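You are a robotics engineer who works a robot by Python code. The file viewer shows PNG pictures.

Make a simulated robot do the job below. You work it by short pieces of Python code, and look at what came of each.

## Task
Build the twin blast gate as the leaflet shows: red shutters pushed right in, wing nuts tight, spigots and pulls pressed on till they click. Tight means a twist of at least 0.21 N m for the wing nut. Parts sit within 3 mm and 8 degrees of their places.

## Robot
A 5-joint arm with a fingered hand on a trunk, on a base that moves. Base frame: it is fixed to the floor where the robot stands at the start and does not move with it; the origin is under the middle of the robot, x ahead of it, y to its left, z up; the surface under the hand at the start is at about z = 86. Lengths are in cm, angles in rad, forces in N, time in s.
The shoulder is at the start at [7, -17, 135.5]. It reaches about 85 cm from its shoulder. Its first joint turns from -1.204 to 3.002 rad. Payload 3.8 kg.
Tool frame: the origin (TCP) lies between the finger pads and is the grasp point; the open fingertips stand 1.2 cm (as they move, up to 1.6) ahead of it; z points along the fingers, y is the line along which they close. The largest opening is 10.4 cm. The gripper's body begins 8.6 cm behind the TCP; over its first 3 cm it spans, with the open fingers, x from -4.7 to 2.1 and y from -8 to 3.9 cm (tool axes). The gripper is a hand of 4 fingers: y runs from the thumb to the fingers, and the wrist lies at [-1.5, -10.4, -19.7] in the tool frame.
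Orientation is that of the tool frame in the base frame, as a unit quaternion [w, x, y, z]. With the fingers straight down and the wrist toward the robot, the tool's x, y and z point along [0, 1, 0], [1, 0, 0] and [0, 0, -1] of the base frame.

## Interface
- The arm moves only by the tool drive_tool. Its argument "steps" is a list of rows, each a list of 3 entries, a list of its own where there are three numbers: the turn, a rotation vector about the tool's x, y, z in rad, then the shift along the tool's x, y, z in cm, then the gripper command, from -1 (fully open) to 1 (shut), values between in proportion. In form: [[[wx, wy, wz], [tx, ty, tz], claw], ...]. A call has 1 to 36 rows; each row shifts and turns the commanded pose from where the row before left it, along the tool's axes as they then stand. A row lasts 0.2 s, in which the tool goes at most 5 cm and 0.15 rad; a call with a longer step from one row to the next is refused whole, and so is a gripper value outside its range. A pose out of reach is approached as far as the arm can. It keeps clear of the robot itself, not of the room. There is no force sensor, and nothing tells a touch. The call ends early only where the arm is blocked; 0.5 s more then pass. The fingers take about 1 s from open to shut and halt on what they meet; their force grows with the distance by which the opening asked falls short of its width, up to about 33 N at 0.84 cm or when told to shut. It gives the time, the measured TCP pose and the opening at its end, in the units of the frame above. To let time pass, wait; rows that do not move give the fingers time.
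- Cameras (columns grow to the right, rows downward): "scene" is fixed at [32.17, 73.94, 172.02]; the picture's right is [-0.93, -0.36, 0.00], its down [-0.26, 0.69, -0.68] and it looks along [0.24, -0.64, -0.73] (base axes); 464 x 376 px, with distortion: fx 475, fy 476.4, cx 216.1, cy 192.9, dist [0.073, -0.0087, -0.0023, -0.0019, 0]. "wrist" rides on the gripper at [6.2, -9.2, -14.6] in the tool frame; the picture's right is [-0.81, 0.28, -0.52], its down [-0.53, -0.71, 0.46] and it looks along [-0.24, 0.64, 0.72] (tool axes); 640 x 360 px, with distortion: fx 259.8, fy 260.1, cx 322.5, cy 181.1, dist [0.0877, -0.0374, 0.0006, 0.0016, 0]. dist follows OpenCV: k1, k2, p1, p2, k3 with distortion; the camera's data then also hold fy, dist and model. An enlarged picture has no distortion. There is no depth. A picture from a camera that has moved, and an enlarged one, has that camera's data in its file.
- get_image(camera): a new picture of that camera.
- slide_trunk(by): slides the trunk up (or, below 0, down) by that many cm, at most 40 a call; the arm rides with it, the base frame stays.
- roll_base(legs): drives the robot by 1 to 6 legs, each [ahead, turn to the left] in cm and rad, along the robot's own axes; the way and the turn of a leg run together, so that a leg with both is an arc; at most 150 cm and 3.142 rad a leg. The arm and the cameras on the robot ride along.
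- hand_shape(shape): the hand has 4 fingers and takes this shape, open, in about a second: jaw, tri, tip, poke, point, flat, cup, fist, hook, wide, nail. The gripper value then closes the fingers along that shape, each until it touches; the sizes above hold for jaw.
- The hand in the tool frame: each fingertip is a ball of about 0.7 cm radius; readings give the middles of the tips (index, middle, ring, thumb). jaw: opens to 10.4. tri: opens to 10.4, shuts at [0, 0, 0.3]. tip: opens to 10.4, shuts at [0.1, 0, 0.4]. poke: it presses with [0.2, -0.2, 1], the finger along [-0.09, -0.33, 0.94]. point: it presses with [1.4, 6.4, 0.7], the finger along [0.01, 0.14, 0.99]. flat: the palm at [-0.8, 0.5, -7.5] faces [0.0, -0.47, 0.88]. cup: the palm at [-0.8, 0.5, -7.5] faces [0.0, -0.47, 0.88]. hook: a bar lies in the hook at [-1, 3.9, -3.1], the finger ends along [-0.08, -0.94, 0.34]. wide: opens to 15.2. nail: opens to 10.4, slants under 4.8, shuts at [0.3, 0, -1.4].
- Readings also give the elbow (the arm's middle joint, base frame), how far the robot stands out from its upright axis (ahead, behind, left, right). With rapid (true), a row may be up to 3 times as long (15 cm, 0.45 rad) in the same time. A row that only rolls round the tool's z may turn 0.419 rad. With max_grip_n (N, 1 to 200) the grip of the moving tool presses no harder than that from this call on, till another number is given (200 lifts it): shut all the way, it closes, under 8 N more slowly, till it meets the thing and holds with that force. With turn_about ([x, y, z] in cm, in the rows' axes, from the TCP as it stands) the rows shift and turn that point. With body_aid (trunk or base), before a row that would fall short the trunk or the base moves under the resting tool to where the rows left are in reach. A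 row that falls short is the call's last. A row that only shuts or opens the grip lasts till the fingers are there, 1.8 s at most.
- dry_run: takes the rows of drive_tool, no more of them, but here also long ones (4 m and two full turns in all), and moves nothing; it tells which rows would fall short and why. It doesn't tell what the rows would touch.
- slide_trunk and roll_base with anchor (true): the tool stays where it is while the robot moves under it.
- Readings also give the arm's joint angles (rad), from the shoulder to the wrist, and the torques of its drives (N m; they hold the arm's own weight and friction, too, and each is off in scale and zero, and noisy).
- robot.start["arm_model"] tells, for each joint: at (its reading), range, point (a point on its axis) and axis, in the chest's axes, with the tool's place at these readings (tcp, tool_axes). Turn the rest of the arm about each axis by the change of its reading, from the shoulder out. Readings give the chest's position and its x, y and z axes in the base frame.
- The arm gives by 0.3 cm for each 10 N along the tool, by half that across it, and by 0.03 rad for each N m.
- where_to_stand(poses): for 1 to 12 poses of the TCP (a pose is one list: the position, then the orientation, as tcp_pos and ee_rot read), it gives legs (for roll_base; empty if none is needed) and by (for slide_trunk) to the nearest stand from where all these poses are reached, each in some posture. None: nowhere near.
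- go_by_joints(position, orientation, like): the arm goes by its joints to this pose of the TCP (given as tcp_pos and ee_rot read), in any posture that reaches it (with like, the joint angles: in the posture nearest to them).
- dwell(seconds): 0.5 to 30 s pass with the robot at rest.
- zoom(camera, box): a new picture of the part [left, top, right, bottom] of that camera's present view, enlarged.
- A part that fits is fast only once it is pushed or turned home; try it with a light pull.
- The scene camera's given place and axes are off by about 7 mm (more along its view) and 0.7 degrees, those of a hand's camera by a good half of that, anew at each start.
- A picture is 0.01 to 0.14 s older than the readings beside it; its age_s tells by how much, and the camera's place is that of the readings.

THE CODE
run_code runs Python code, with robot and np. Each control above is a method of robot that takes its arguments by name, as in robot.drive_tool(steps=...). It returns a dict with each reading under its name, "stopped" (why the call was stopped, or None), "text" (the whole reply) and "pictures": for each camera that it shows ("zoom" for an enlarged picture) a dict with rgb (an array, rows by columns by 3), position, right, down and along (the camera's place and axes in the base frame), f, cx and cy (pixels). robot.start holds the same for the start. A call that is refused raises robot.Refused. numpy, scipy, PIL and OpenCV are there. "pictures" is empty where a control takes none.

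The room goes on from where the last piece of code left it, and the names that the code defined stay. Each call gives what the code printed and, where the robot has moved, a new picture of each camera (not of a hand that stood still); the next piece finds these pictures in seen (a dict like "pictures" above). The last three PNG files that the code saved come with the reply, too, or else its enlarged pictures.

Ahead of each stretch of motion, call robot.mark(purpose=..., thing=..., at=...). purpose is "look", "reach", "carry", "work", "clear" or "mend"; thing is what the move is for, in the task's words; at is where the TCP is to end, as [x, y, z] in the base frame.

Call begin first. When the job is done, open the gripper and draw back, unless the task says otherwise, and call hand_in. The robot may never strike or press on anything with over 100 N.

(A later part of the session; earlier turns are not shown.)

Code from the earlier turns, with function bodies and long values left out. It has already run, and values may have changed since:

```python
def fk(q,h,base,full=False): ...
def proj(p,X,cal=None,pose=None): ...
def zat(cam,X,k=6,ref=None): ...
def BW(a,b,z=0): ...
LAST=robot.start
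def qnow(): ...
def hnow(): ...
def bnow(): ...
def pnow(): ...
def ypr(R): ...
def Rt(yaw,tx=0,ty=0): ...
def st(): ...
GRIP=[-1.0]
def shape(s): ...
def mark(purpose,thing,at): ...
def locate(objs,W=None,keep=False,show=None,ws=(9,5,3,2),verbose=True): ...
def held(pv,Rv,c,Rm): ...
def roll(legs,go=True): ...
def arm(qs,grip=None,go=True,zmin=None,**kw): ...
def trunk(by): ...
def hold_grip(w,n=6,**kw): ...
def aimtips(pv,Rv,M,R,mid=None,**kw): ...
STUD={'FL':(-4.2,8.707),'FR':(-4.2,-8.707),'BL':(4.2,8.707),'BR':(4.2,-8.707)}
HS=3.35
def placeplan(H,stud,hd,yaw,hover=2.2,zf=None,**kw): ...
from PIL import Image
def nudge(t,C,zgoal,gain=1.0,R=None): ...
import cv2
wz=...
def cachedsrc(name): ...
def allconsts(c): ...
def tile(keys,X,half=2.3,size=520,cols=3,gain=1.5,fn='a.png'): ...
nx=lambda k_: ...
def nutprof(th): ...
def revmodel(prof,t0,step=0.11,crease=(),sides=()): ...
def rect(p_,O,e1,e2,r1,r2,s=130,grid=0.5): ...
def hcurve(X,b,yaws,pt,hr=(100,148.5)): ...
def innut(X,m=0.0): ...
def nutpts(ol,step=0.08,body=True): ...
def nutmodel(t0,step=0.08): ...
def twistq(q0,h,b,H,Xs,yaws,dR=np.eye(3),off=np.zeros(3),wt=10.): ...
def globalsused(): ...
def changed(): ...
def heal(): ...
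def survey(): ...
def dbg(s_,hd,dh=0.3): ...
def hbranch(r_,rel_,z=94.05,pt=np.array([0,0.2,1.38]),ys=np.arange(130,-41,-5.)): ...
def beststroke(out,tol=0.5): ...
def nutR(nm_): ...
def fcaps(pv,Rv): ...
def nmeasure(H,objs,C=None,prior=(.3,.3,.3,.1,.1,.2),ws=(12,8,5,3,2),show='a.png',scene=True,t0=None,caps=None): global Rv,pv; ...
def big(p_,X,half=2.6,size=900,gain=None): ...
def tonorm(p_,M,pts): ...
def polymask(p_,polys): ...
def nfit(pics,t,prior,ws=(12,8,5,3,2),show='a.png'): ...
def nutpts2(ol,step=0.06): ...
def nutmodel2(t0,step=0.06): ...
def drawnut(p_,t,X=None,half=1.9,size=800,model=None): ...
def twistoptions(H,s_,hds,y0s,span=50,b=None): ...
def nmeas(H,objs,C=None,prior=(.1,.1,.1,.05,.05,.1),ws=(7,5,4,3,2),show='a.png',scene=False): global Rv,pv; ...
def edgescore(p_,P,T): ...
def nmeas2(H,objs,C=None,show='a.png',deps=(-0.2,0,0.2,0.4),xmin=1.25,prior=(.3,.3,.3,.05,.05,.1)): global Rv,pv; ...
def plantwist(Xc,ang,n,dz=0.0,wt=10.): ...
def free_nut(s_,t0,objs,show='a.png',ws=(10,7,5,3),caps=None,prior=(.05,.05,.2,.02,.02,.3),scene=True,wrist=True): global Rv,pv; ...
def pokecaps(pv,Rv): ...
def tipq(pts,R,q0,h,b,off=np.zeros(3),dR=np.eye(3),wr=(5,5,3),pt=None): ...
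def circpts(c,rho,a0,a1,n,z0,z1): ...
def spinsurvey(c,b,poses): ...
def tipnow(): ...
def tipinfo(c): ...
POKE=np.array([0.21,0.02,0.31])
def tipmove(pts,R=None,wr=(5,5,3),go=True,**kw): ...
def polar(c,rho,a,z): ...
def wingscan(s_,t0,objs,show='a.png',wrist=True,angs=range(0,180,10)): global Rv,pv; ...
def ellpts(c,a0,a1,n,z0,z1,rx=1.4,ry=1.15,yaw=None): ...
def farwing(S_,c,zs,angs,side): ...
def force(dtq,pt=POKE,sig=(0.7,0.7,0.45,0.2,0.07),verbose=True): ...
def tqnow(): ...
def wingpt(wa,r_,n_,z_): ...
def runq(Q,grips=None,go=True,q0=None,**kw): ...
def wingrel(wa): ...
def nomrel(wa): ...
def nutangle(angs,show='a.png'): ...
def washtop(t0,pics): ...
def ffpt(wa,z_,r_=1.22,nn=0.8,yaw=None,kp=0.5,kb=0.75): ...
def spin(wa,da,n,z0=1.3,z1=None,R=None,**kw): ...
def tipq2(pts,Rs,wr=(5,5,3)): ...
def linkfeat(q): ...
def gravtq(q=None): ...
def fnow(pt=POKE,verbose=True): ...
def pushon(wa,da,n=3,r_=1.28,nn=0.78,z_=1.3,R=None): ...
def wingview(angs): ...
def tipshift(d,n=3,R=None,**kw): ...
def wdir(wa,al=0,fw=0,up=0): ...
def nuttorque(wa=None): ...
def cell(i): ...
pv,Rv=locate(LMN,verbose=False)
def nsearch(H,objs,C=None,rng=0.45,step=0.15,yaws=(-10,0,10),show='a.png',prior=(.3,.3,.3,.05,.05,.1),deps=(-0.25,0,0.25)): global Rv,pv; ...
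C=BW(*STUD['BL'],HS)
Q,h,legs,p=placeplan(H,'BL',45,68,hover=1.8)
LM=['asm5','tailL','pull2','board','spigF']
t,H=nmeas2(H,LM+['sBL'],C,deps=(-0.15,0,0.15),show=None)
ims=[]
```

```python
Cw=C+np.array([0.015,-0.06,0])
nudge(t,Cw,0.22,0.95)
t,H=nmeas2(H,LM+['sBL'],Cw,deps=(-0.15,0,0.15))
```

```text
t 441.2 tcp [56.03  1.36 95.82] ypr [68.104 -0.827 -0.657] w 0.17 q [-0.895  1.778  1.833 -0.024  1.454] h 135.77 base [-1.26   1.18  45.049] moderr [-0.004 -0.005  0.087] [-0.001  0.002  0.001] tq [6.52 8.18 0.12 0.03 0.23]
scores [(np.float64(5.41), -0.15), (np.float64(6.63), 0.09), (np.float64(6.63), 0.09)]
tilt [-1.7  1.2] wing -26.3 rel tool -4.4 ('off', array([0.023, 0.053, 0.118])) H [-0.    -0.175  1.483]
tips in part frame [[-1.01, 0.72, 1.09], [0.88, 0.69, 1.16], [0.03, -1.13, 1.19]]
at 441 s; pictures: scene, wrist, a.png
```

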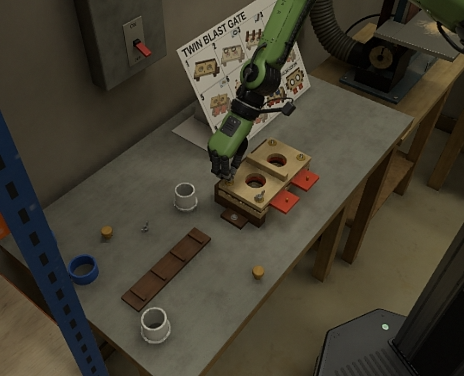

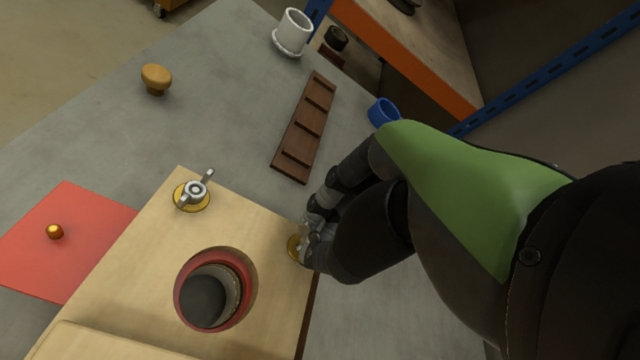

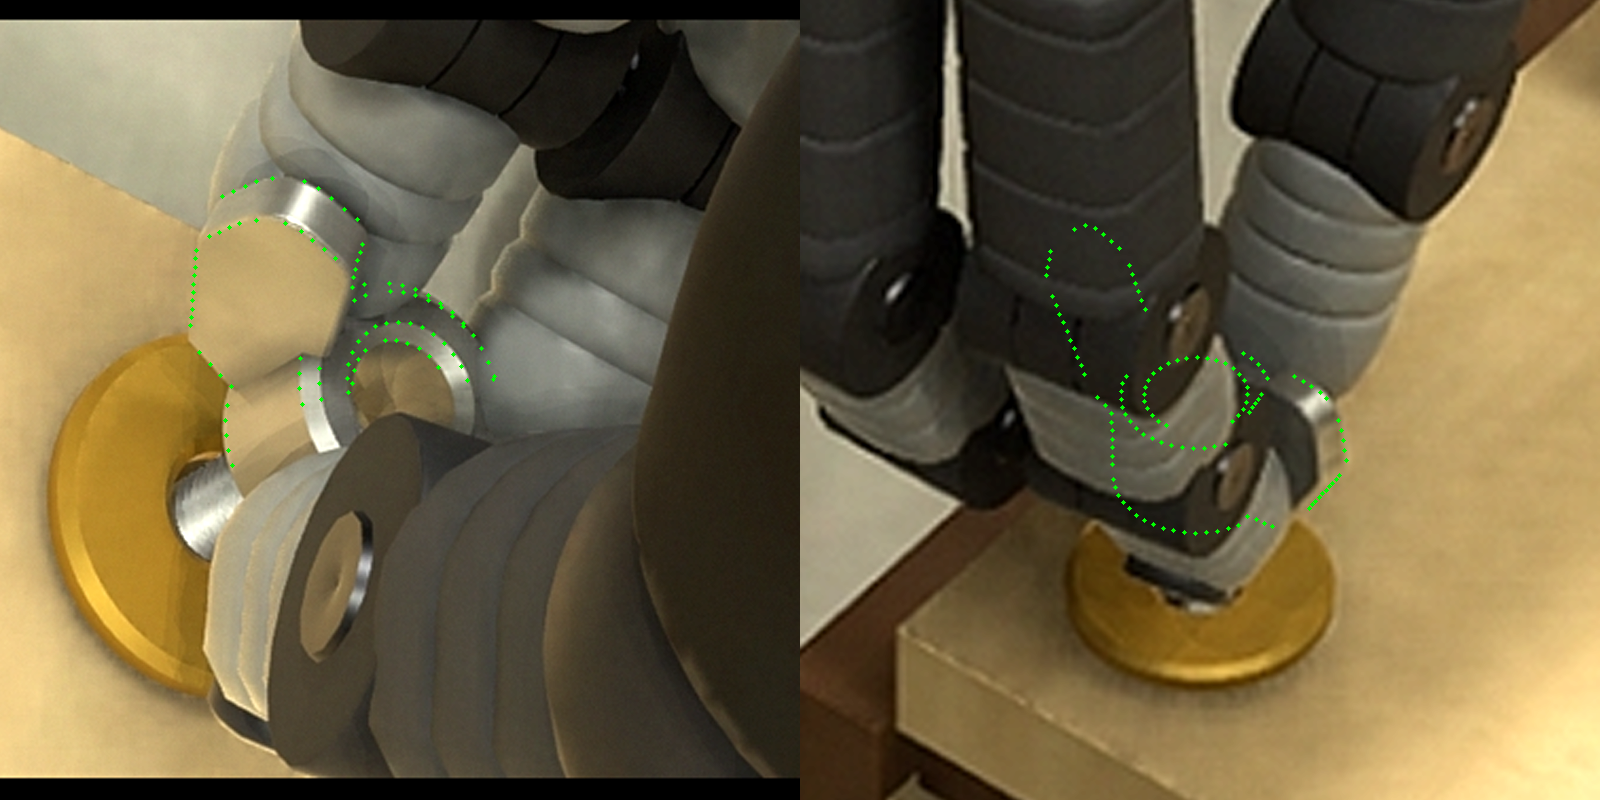

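```python
H=(np.array([0,-0.215,1.41]),H[1]);z0=pv[2]
trunk(-0.8);st()
t,H=nmeas2(H,LM,Cw,deps=(-0.3,-0.15,0,0.15));print('hand went',pv[2]-z0);fnow(np.array([0,0,0.4]))
```

```text
t 442.0 tcp [56.08  1.23 95.21] ypr [68.104 -0.94  -0.635] w 0.17 q [-0.895  1.778  1.833 -0.023  1.454] h 135.15 base [-1.34   1.05  45.049] moderr [ 0.146 -0.014  0.094] [0.    0.001 0.   ] tq [6.53 8.07 0.22 0.18 0.22]
scores [(np.float64(5.02), -0.23), (np.float64(5.03), -0.22), (np.float64(7.66), 0.05), (np.float64(7.66), 0.05)]
tilt [-1.7  0.5] wing -26.4 rel tool -4.5 ('off', array([ 0.014,  0.018, -0.577])) H [ 0.009 -0.179  1.453]
tips in part frame [[-0.99, 0.72, 1.07], [0.9, 0.7, 1.12], [0.06, -1.13, 1.16]]
hand went -0.7253422326276109
F [-0.8 -0.8 -0.4] |F| 1.2 dir -134 resid [ 0.13 -0.24  0.06 -0.   -0.02]
at 442 s; pictures: scene, wrist, a.png
```

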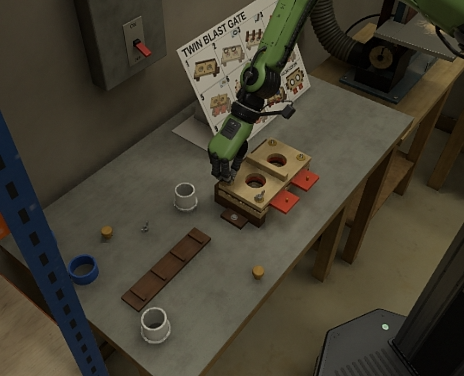

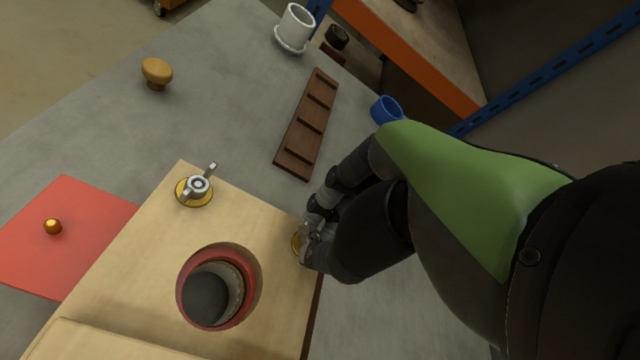

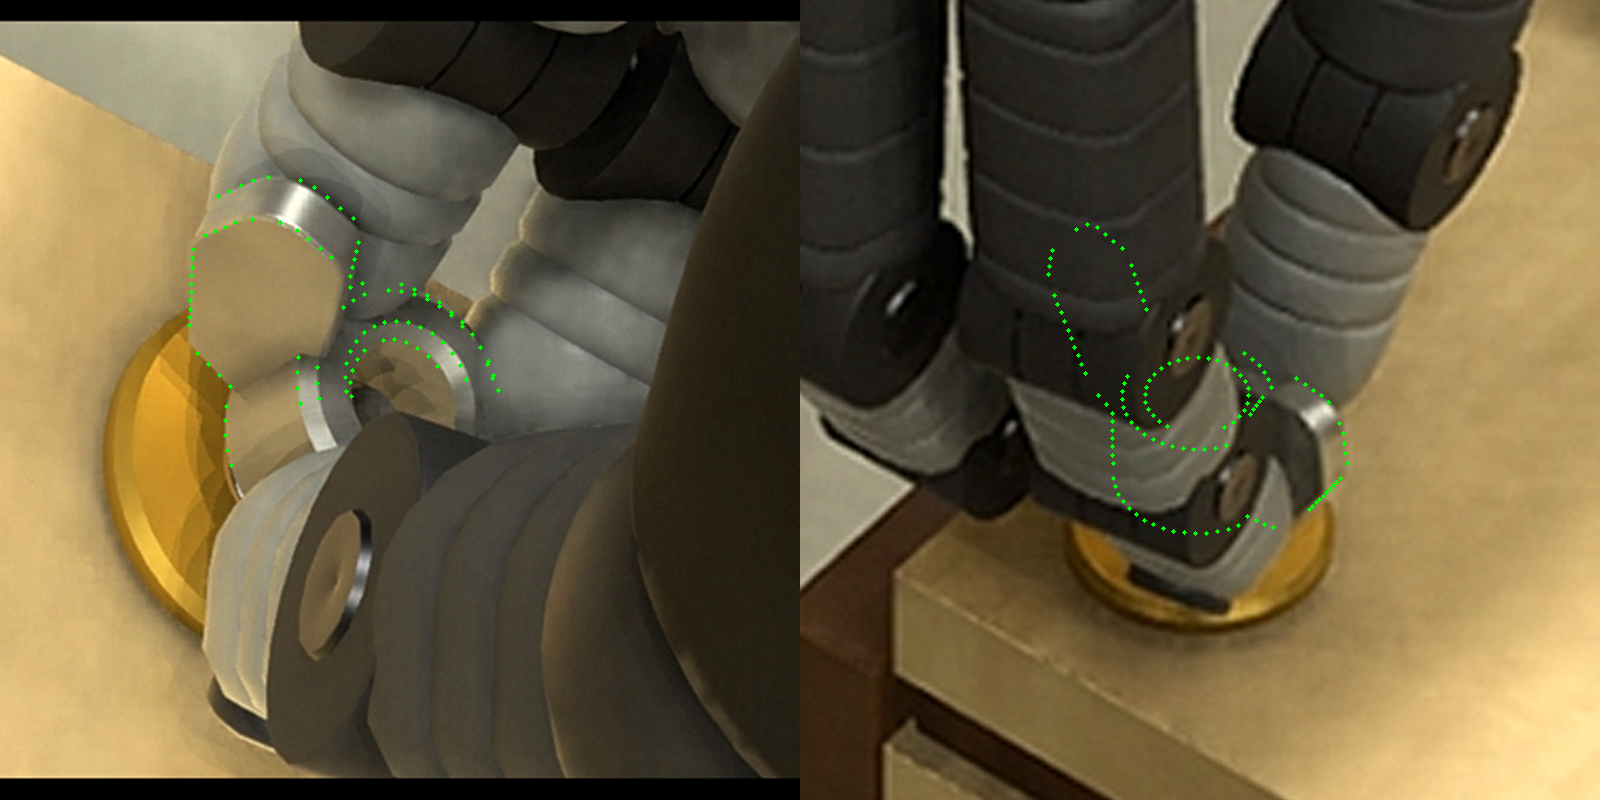

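```python
w_start=np.degrees(t[5])
Xc=np.r_[t[:2],t[2]+1.0]
q0,h,b=qnow(),hnow(),bnow();p0,R0=fk(q0,h,b);Hh=held(pv,Rv,Xc,np.eye(3));s=np.linspace(0,1,10)[1:]
Q,inf=twistq(q0,h,b,Hh,[Xc+[0,0,-0.17*min(1,3*x)] for x in s],-42*s,dR=Rv@R0.T,off=pv-p0,wt=10.)
print(inf.round(2).T,np.abs(np.diff(np.vstack([q0,Q]),axis=0)).max(1).round(2))
assert inf[:,1].max()<5
mark('work','wing nut',fk(Q[-1],hnow(),bnow())[0])
runq(Q);st()
t,H=nmeas2(H,['asm5','tailL','board','spigB','pull2'],Cw,deps=(-0.3,-0.15,0,0.15));fnow(np.array([0,0,0.4]))
```

```text
[[  0.01   0.02   0.     0.     0.     0.     0.     0.     0.  ]
 [  0.61   0.84   0.29   0.94   1.54   1.87   1.79   1.27   0.46]
 [ -3.12  -6.78 -13.82 -18.09 -22.72 -27.8  -33.1  -38.09 -42.42]] [0.04 0.06 0.13 0.08 0.1  0.11 0.12 0.12 0.1 ]
t 444.2 tcp [56.13  1.13 94.82] ypr [25.839 -0.828 -1.105] w 0.39 q [-1.038  1.99   2.063 -0.728  2.258] h 134.94 base [-1.17   1.19  45.049] moderr [-0.027 -0.145 -0.057] [-0.003 -0.    -0.002] tq [ 7.16  6.47  0.86 -0.1   0.33]
scores [(np.float64(7.28), -0.21), (np.float64(7.41), -0.16), (np.float64(7.42), -0.15), (np.float64(6.31), 0.35)]
tilt [-2.2  0.9] wing -61.7 rel tool 2.4 ('off', array([-0.03 ,  0.034, -0.551])) H [-0.004 -0.241  1.295]
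tips in part frame [[-0.88, 0.9, 0.93], [0.87, 0.68, 0.92], [-0.07, -1.06, 1.0]]
F [-0.5  1.  -2. ] |F| 2.3 dir 116 resid [-0.51  0.25  0.13 -0.07  0.06]
at 444 s; pictures: scene, wrist, a.png
```

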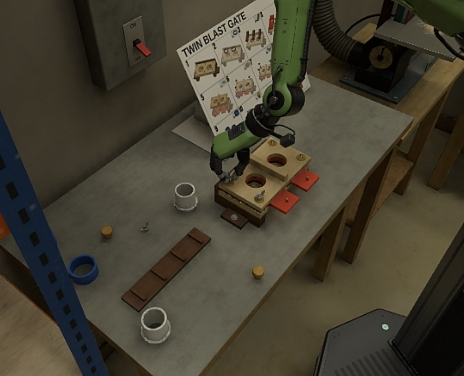

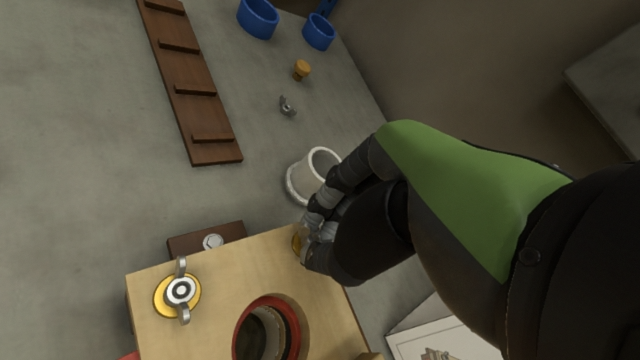

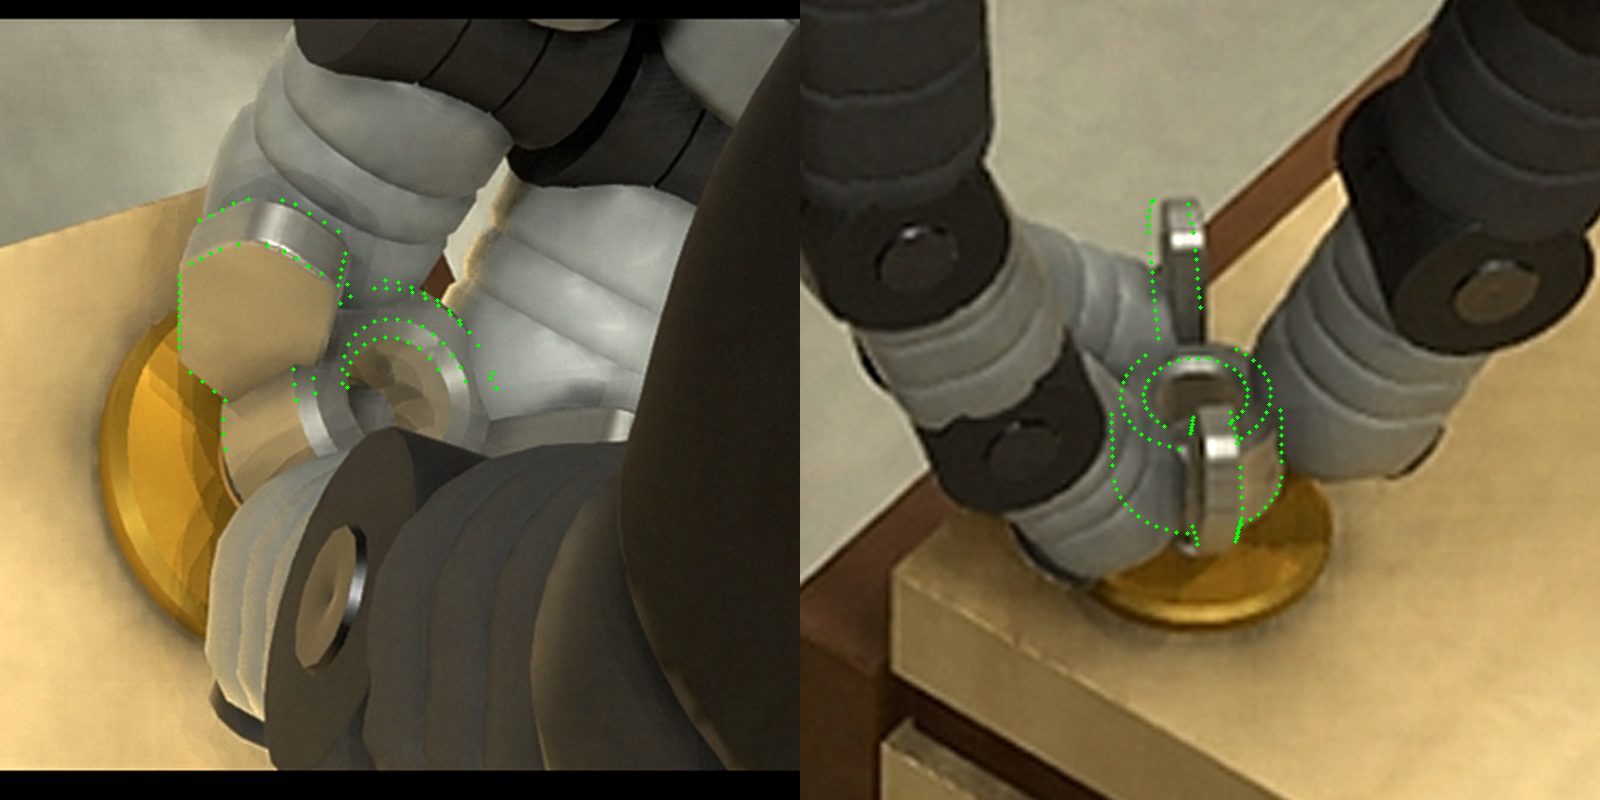

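```python
mark('clear','wing nut',pnow()+[0,0,3.0])
hold_grip(2.6,4);trunk(3.0)
mark('reach','wing nut',np.r_[C[:2],t[2]+1.6])
shape('poke');st();print(np.array(LAST['fingertips']))
LM=['asm5','tailL','board','spigB','pull2','nut1']
tn=free_nut('BL',np.r_[C[:2],t[2],0,0,t[5]],LM)
```

```text
t 448.6 tcp [56.1   1.17 97.91] ypr [25.994 -0.607 -0.972] w 0.0 q [-1.045  2.002  2.058 -0.723  2.271] h 138.0 base [-1.21   1.21  45.049] moderr [-0.048 -0.188  0.073] [-0.     0.     0.001] tq [ 8.98  6.14  0.26 -0.41  0.25]
[[ 0.09  0.56  0.5 ]
 [-0.87 -0.37 -4.46]
 [-2.53 -0.73 -5.06]
 [ 0.88 -0.04 -4.01]]
fit [55.951  1.113 93.651 -0.     0.011 -1.092] n 659 med 0.36 inl 0.89
nut off [ 0.016 -0.018 -0.548] tilt [-0.   0.6] wing -62.6
at 449 s; pictures: scene, wrist, a.png
```

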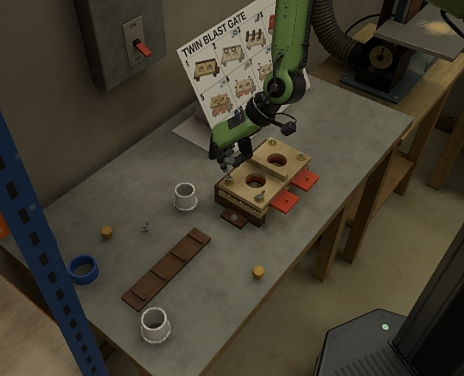

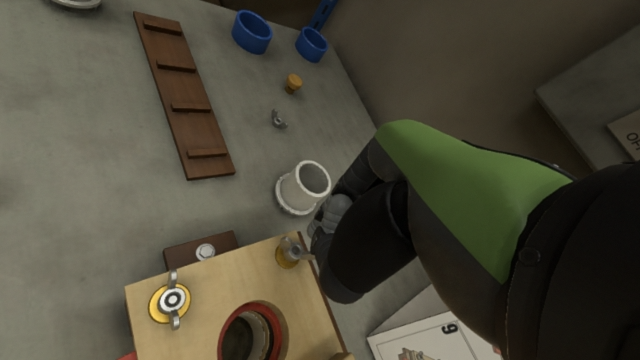

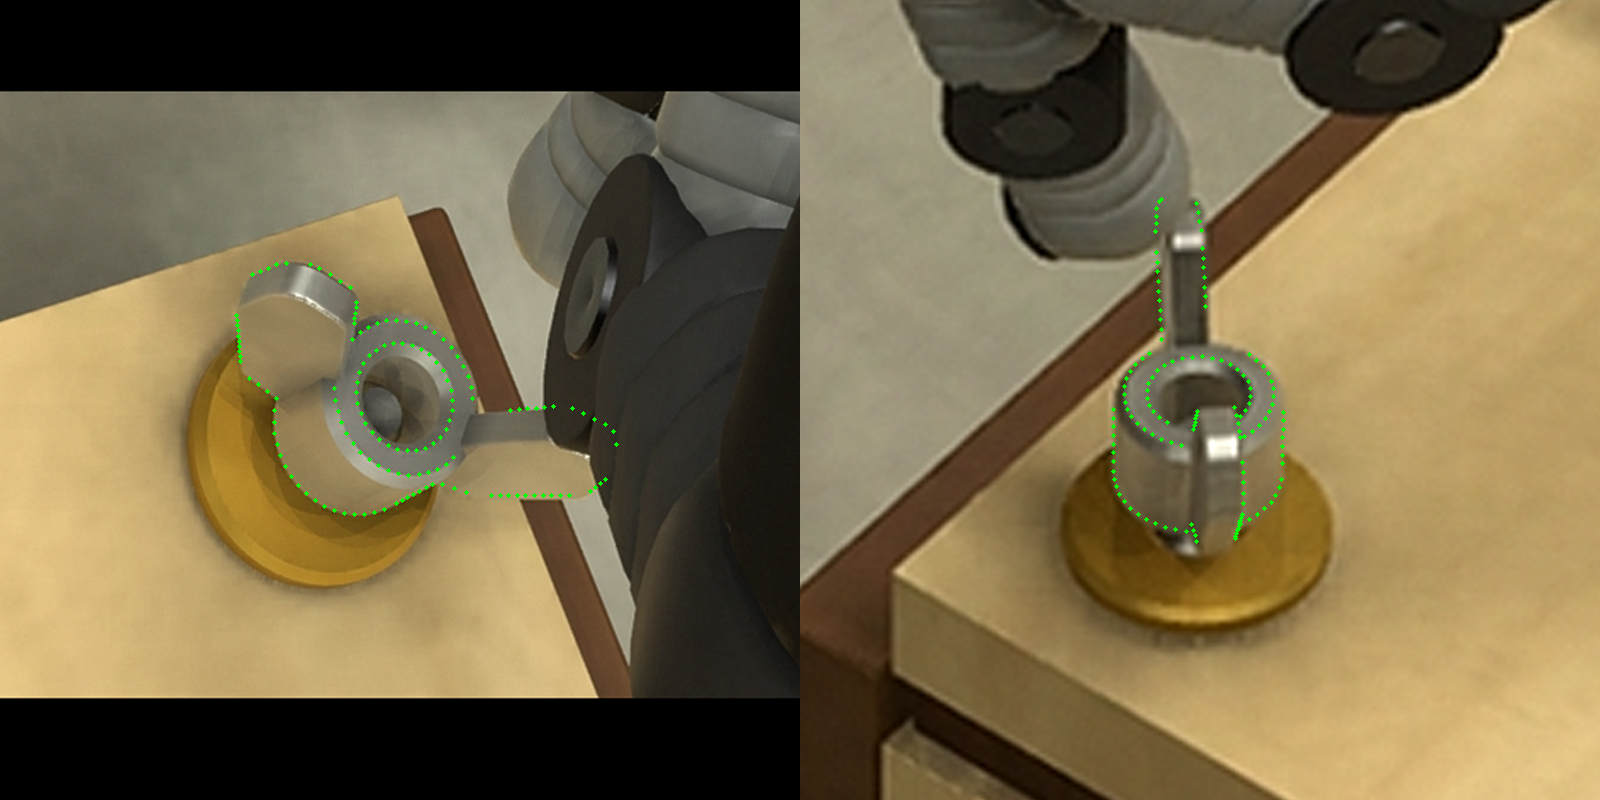

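```python
CN=np.r_[tn[:2],0];zs_=tn[2];Rspin=Rv.copy()
a0=np.degrees(tn[5])+90
X=polar(CN,1.55,a0,tn[2]+1.3)
dz=aimtips(pv,Rv,X,Rv,mid=POKE,max_grip_n=200);print(dz,GRIP);trunk(dz);st()
tn2=free_nut('BL',tn,LM,wrist=False);a_=tipinfo(tn[:3]);Rspin=Rv.copy()
```

```text
-2.6350760654029557 [-1.0]
t 450.6 tcp [57.33  1.59 95.46] ypr [25.994 -0.51  -1.032] w 0.0 q [-1.056  2.039  2.014 -0.684  2.309] h 135.42 base [-1.25   1.17  45.049] moderr [-0.049 -0.031  0.206] [-0.001  0.001  0.001] tq [ 8.71  5.74 -0.36 -0.37  0.23]
fit [55.952  1.127 93.649 -0.002 -0.005 -1.101] n 352 med 0.26 inl 0.89
nut off [ 0.012 -0.004 -0.55 ] tilt [-0.1 -0.3] wing -63.1
tip rho 1.56 ang 26.0 z 1.34 finger [0.18 0.05 0.26]
at 451 s; pictures: scene, wrist, a.png
```

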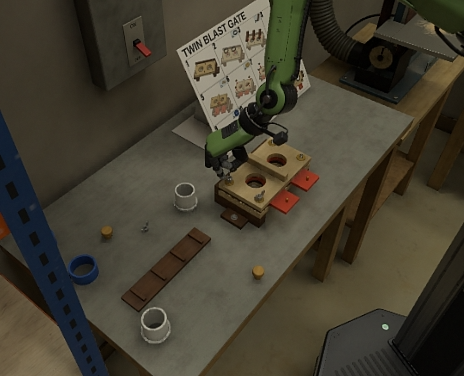

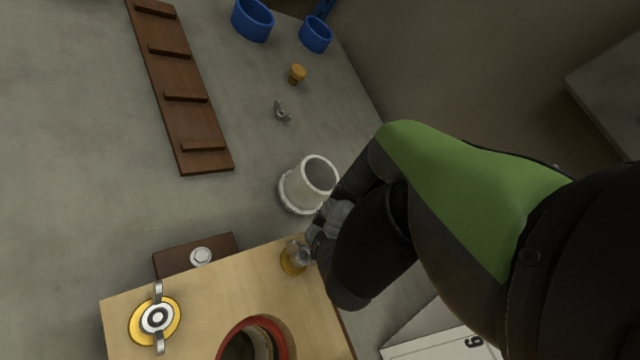

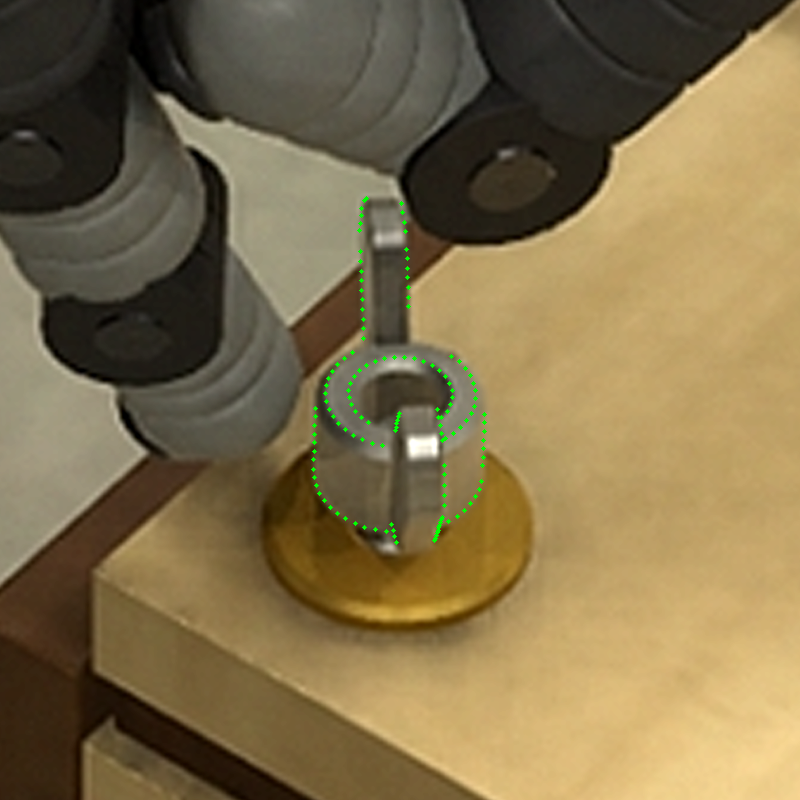

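```python
RHO=1.38
def spinto(a_,a1,zend,rho=RHO,step=19.):
    n=max(3,int(round(abs(a1-a_)/step)));pts=circpts(CN,rho,a_,a1,n,tipnow()[2],zend)
    mark('work','wing nut',pts[-1]-Rv@POKE);Q=tipmove(pts,R=Rspin);st();return Q
spinto(a_,-345,tn[2]+1.3-0.09)
t0=tn.copy();t0[2]-=0.09
tn,a_=wingscan('BL',t0,LM);fnow()
```

```text
dev [0.   0.61 1.58 0.44] step 0.05
t 454.9 tcp [57.19  1.32 95.05] ypr [25.421 -0.393 -0.837] w 0.0 q [-1.059  2.028  2.014 -0.684  2.309] h 135.32 base [-1.24   1.13  45.049] moderr [-0.029  0.07   0.131] [-0.    -0.002  0.001] tq [ 8.81  5.32 -0.65 -0.63  0.11]
fit [55.951  1.139 93.58  -0.002 -0.003  2.87 ] n 581 med 0.28 inl 0.88
nut off [ 0.007  0.008 -0.619] tilt [-0.1 -0.2] wing 164.4
tip rho 1.33 ang 14.7 z 1.15 finger [0.22 0.29 0.4 ]
real tip rho 1.60, behind wing by 32 deg; normal 0.86 along 1.35
F [ 0.3 -2.5  1. ] |F| 2.7 dir -83 resid [ 0.45 -0.36 -0.13  0.06 -0.04]
at 455 s; pictures: scene, wrist, a.png
```

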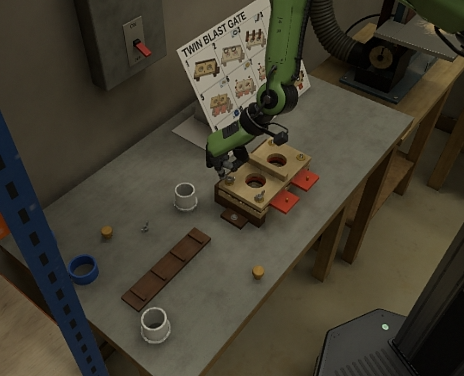

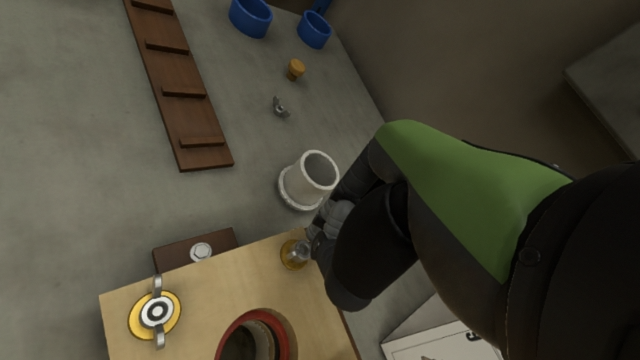

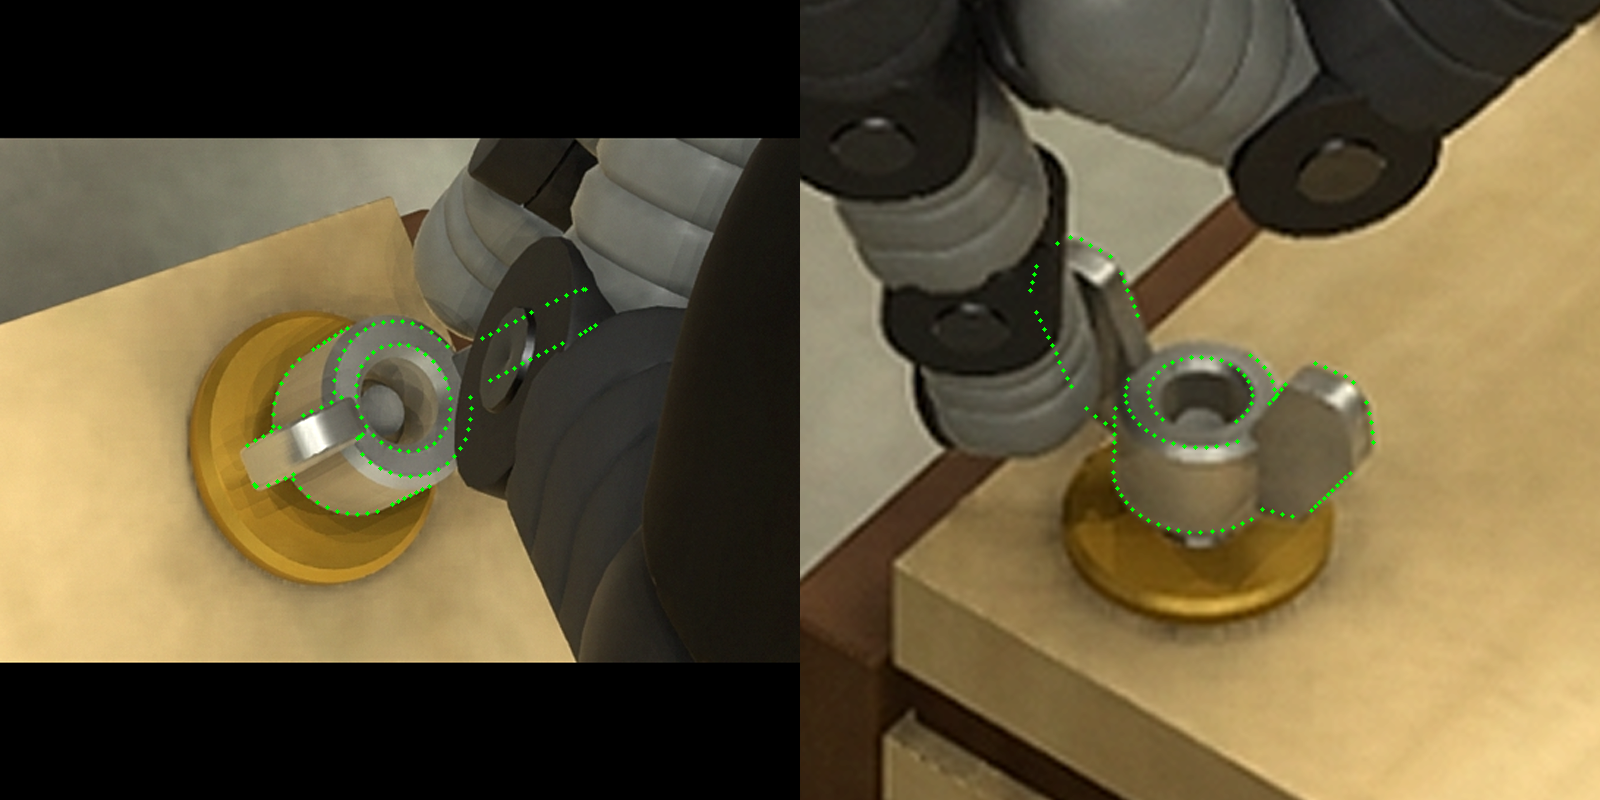

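```python
CN=np.r_[tn[:2],0]
spinto(a_,a_-720,tn[2]+1.25-0.2,step=20.)
t0=tn.copy();t0[2]-=0.2
tn,a_=wingscan('BL',t0,LM);fnow()
```

```text
dev [0.   0.63 0.98 0.73] step 0.05
t 462.7 tcp [57.3   1.14 94.94] ypr [25.838 -0.633 -1.226] w 0.0 q [-1.054  2.023  2.016 -0.689  2.292] h 135.13 base [-1.11   1.    45.041] moderr [-0.164  0.073  0.089] [0. 0. 0.] tq [ 8.56  6.58  0.52 -0.25  0.31]
fit [55.96   1.151 93.432  0.012 -0.009  0.133] n 637 med 0.29 inl 0.89
nut off [ 0.013  0.022 -0.766] tilt [ 0.7 -0.5] wing 7.6
tip rho 1.39 ang 11.1 z 1.24 finger [0.09 0.81 0.55]
real tip rho 2.19, behind wing by 6 deg; normal 0.22 along 2.18
F [-0.6  0.8  0.6] |F| 1.1 dir 130 resid [-0.3   0.24  0.09 -0.04  0.03]
at 463 s; pictures: scene, wrist, a.png
```

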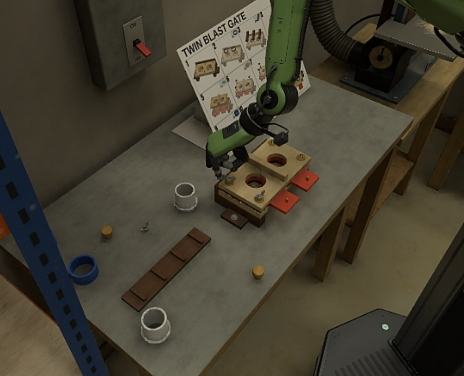

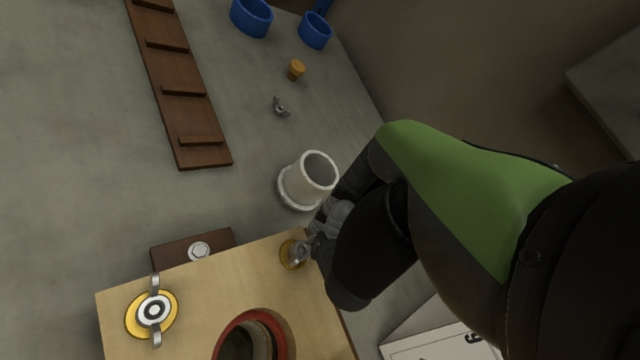

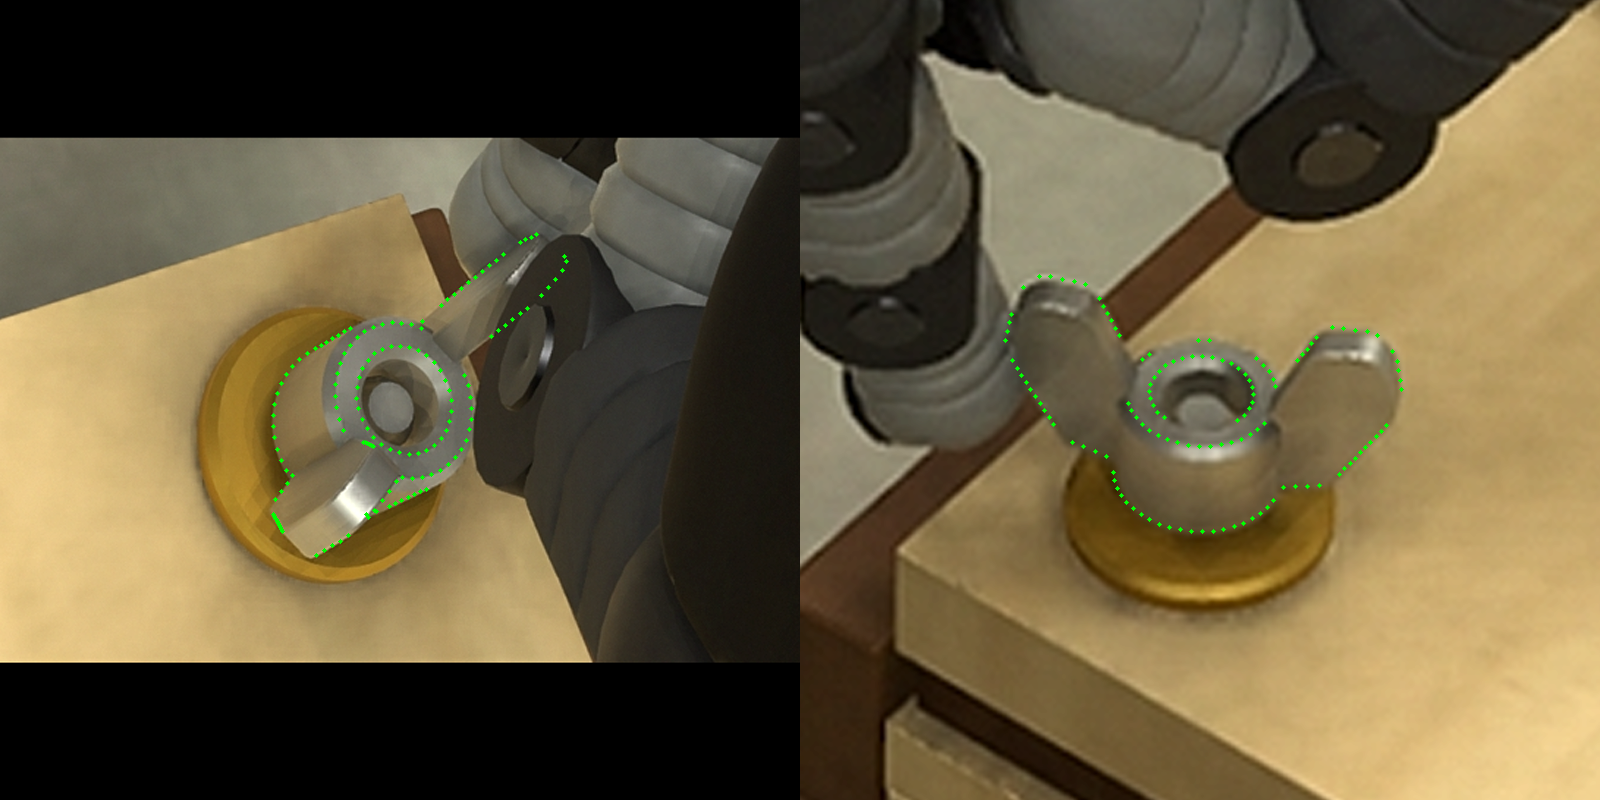

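```python
def spinto(a_,a1,z0,z1,rho=1.38,step=20.,bump=0.26,go=True,first=None):
    n=max(3,int(round(abs(a1-a_)/step)));s=np.linspace(0,1,n+1)[1:];a=a_+(a1-a_)*s;yw=ypr(Rspin)[0]
    rel=(a-yw-5+180)%360-180;r_=rho-bump*np.exp(-(rel/42.)**2);z_=z0+(z1-z0)*s
    if first is not None: r_[:len(first)]=first
    zc=tipnow()[2];z_=z_+(zc-z0)*np.clip(1-np.arange(1,n+1)/3,0,1)
    pts=np.c_[CN[0]+r_*np.cos(np.radians(a)),CN[1]+r_*np.sin(np.radians(a)),z_]
    mark('work','wing nut',pts[-1]-Rv@POKE);Q=tipmove(pts,R=Rspin,go=go)
    if go: st()
    return Q
CN=np.r_[(CN[:2]+tn[:2])/2,0]
spinto(a_,-705,tn[2]+1.40,tn[2]+1.36-0.16,first=[1.5,1.5,1.45])
t0=tn.copy();t0[2]-=0.16
tn,a_=wingscan('BL',t0,LM);fnow()
```

```text
dev [0.   0.62 1.64 0.52] step 0.06
t 470.4 tcp [57.05  1.3  95.12] ypr [25.735 -0.135 -0.862] w 0.0 q [-1.061  2.03   2.023 -0.693  2.306] h 135.32 base [-1.27   1.09  45.057] moderr [0.15  0.049 0.225] [0.001 0.002 0.002] tq [ 8.96  5.19 -0.62 -0.72  0.12]
fit [55.946  1.155 93.297  0.006 -0.003  2.918] n 579 med 0.28 inl 0.88
nut off [-0.002  0.021 -0.901] tilt [ 0.3 -0.2] wing 167.2
tip rho 1.20 ang 20.2 z 1.36 finger [0.1  0.54 0.46]
real tip rho 1.73, behind wing by 31 deg; normal 0.89 along 1.49
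F [ 0.2 -2.9  2. ] |F| 3.5 dir -86 resid [ 0.4  -0.47 -0.11  0.05 -0.03]
at 479 s; pictures: scene, wrist, a.png
```

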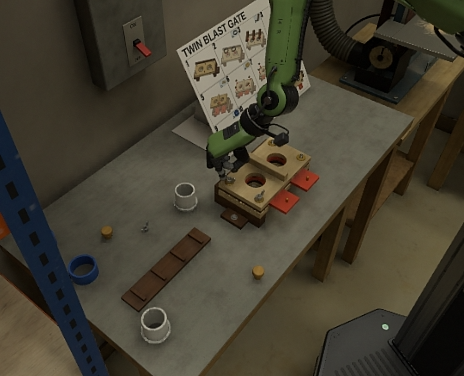

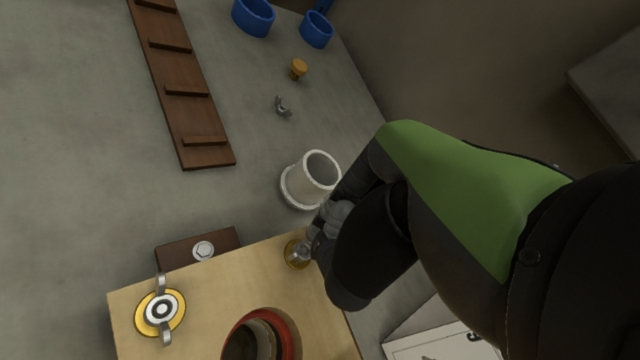

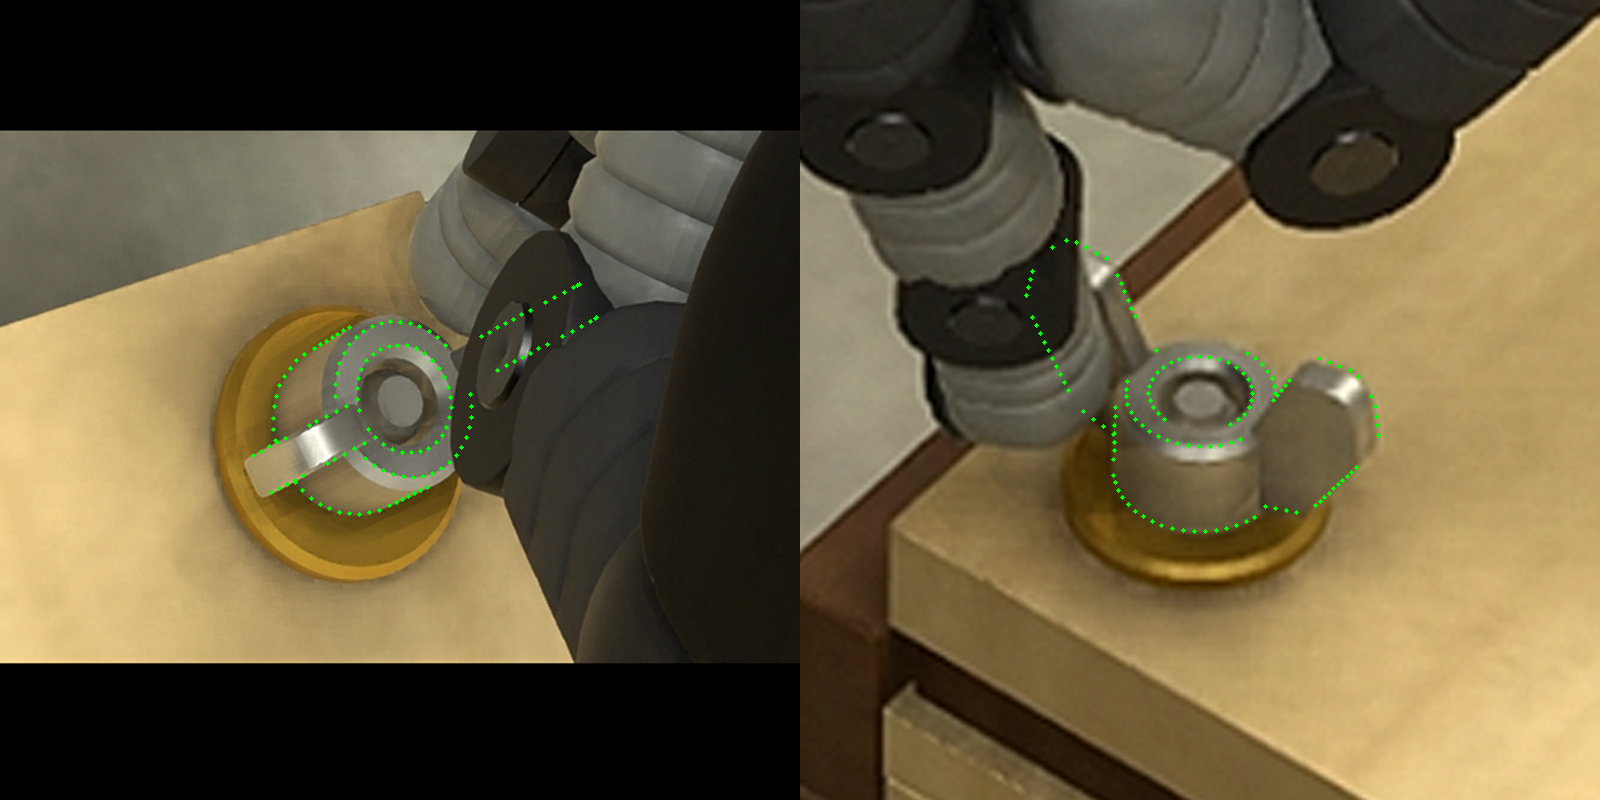

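```python
spinto(a_,a_-145,tn[2]+1.36,tn[2]+1.28,step=18.)
t0=tn.copy();t0[2]-=0.04
tn,a_=wingscan('BL',t0,LM);fnow()
```

```text
dev [0.   0.35 0.86 0.16] step 0.04
t 481.6 tcp [55.67 -0.5  94.93] ypr [25.847 -1.459 -1.25 ] w 0.0 q [-1.002  1.871  2.08  -0.745  2.131] h 135.37 base [-1.03   1.09  45.016] moderr [-0.115 -0.026 -0.032] [0.002 0.002 0.   ] tq [4.68 5.44 5.51 1.79 0.23]
fit [55.911  1.199 93.199  0.018  0.018  1.488] n 551 med 0.59 inl 0.69
nut off [-0.049  0.052 -1.   ] tilt [1. 1.] wing 85.3
tip rho 1.43 ang -102.2 z 1.47 finger [0.11 0.82 0.52]
real tip rho 1.24, behind wing by 27 deg; normal 0.56 along 1.10
F [-11.    0.1   0.6] |F| 11.1 dir 180 resid [ 0.59 -0.42 -0.1   0.07 -0.07]
at 482 s; pictures: scene, wrist, a.png
```

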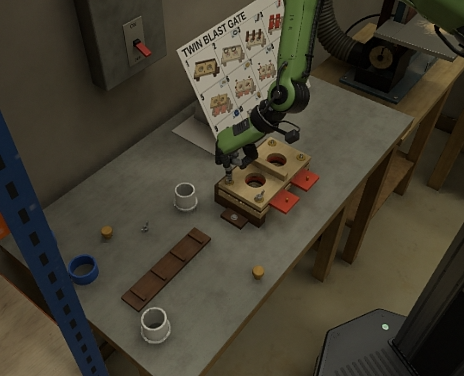

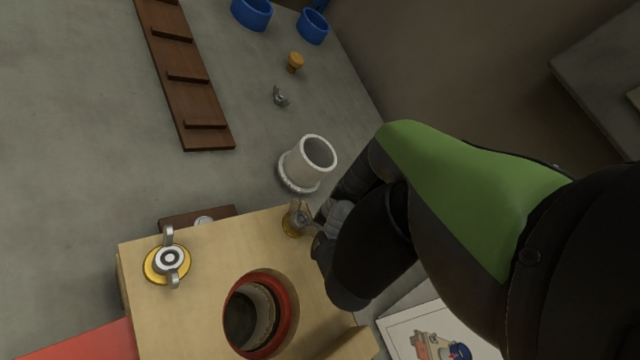

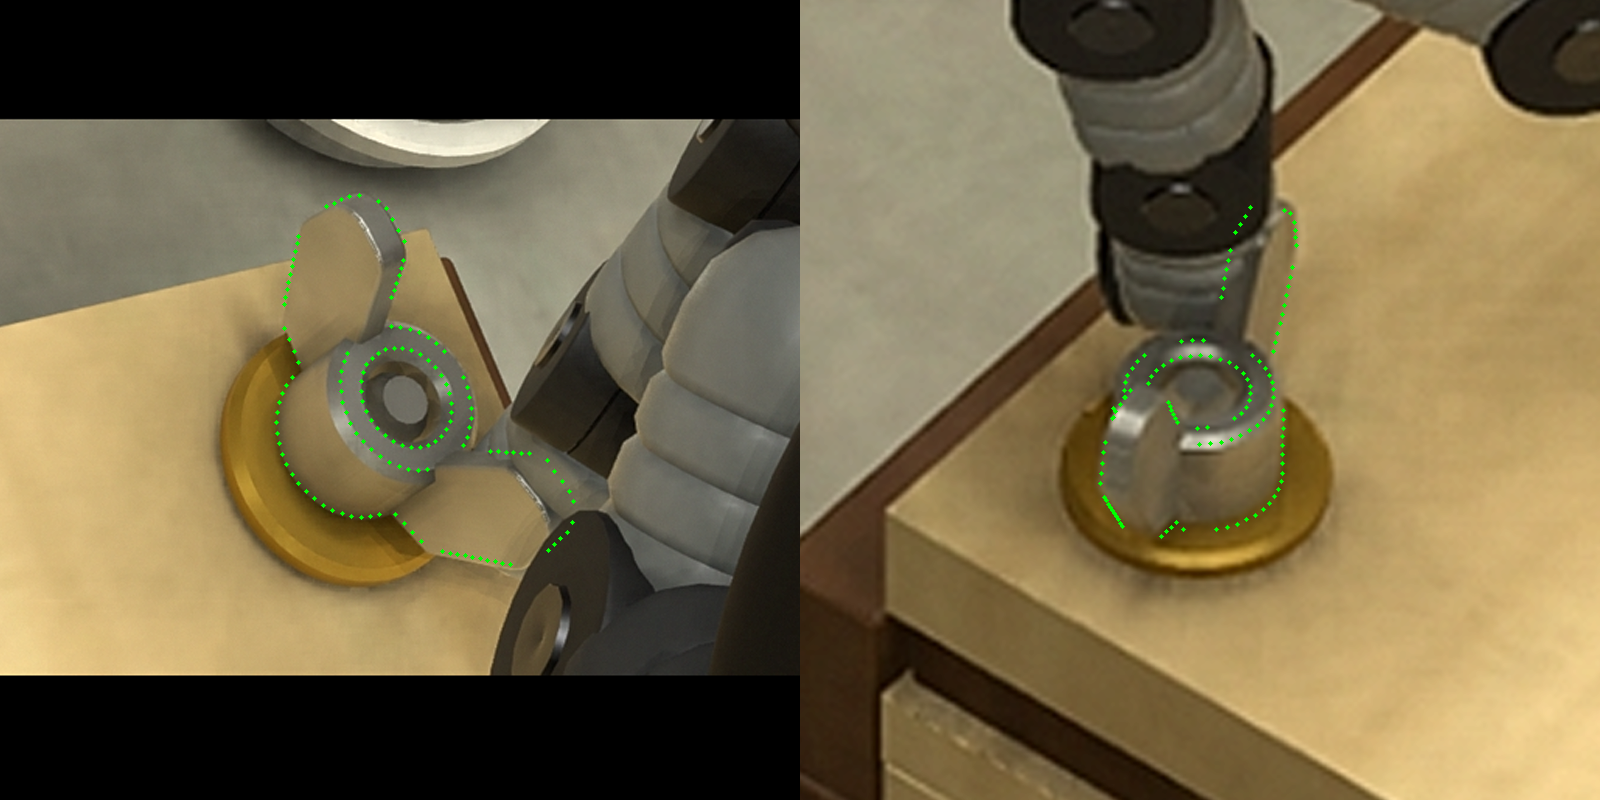

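```python
wa=-94.7;zs_=C[2]-0.98;CN=np.r_[C[:2]+[0.0,0.005],0]
mark('work','wing nut',wingpt(wa,1.1,0.9,1.1)-Rt(70)@POKE)
X_=tipnow();d0=wdir(wa,-0.08,-1.75,-0.3)
ss_=np.linspace(0,1,9)[1:]
pts=[X_+d0*min(1,s*2.6) for s in ss_]
y0_=ypr(Rv)[0];Rs=[Rt(y0_+(70-y0_)*np.clip((s*8-1)/7,0,1),0,0) for s in ss_]
Q,D=tipq2(pts,Rs);print(D.round(2)[:,1:].T,np.abs(np.diff(np.vstack([qnow(),Q]),axis=0)).max(1).round(2))
runq(Q);st()
pv,Rv=locate(['asm5','tailL','board','spigF','pull2'],verbose=False);nuttorque(wa);print(LAST['fingertips'][0]);nomrel(wa)
wingview((-92,-97))
```

```text
[[-0.51 -0.3  -0.21  0.04  0.66  1.39  2.07  2.62]
 [ 1.24  1.15  1.16  2.27  3.67  5.15  6.69  8.31]
 [-0.06  0.35  0.6   1.89  3.88  6.09  8.35 10.64]] [0.05 0.14 0.12 0.12 0.09 0.08 0.07 0.07]
t 483.7 tcp [56.87 -0.34 94.58] ypr [59.962 -0.973 -8.053] w 0.0 q [-0.888  1.717  1.92  -0.298  1.429] h 135.36 base [-1.26   1.09  45.045] moderr [-0.051 -0.062  0.018] [-0.001  0.001  0.   ] tq [ 5.98  8.95  0.8  -0.06  0.29]
F [-2.4 -3.5  5. ] |F| 6.5 dir -125 resid [-0.23  0.31  0.08 -0.06  0.06]
tip along 1.18 normal 0.87 z 1.07 | Fn 2.1 Fa 3.7 Fz 5.0 | twist 0.030 Nm
[0.18, 0.03, 0.28]
unloaded tip along 1.18 normal 0.84 z 1.04
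at 484 s; pictures: scene, wrist, a.png
```

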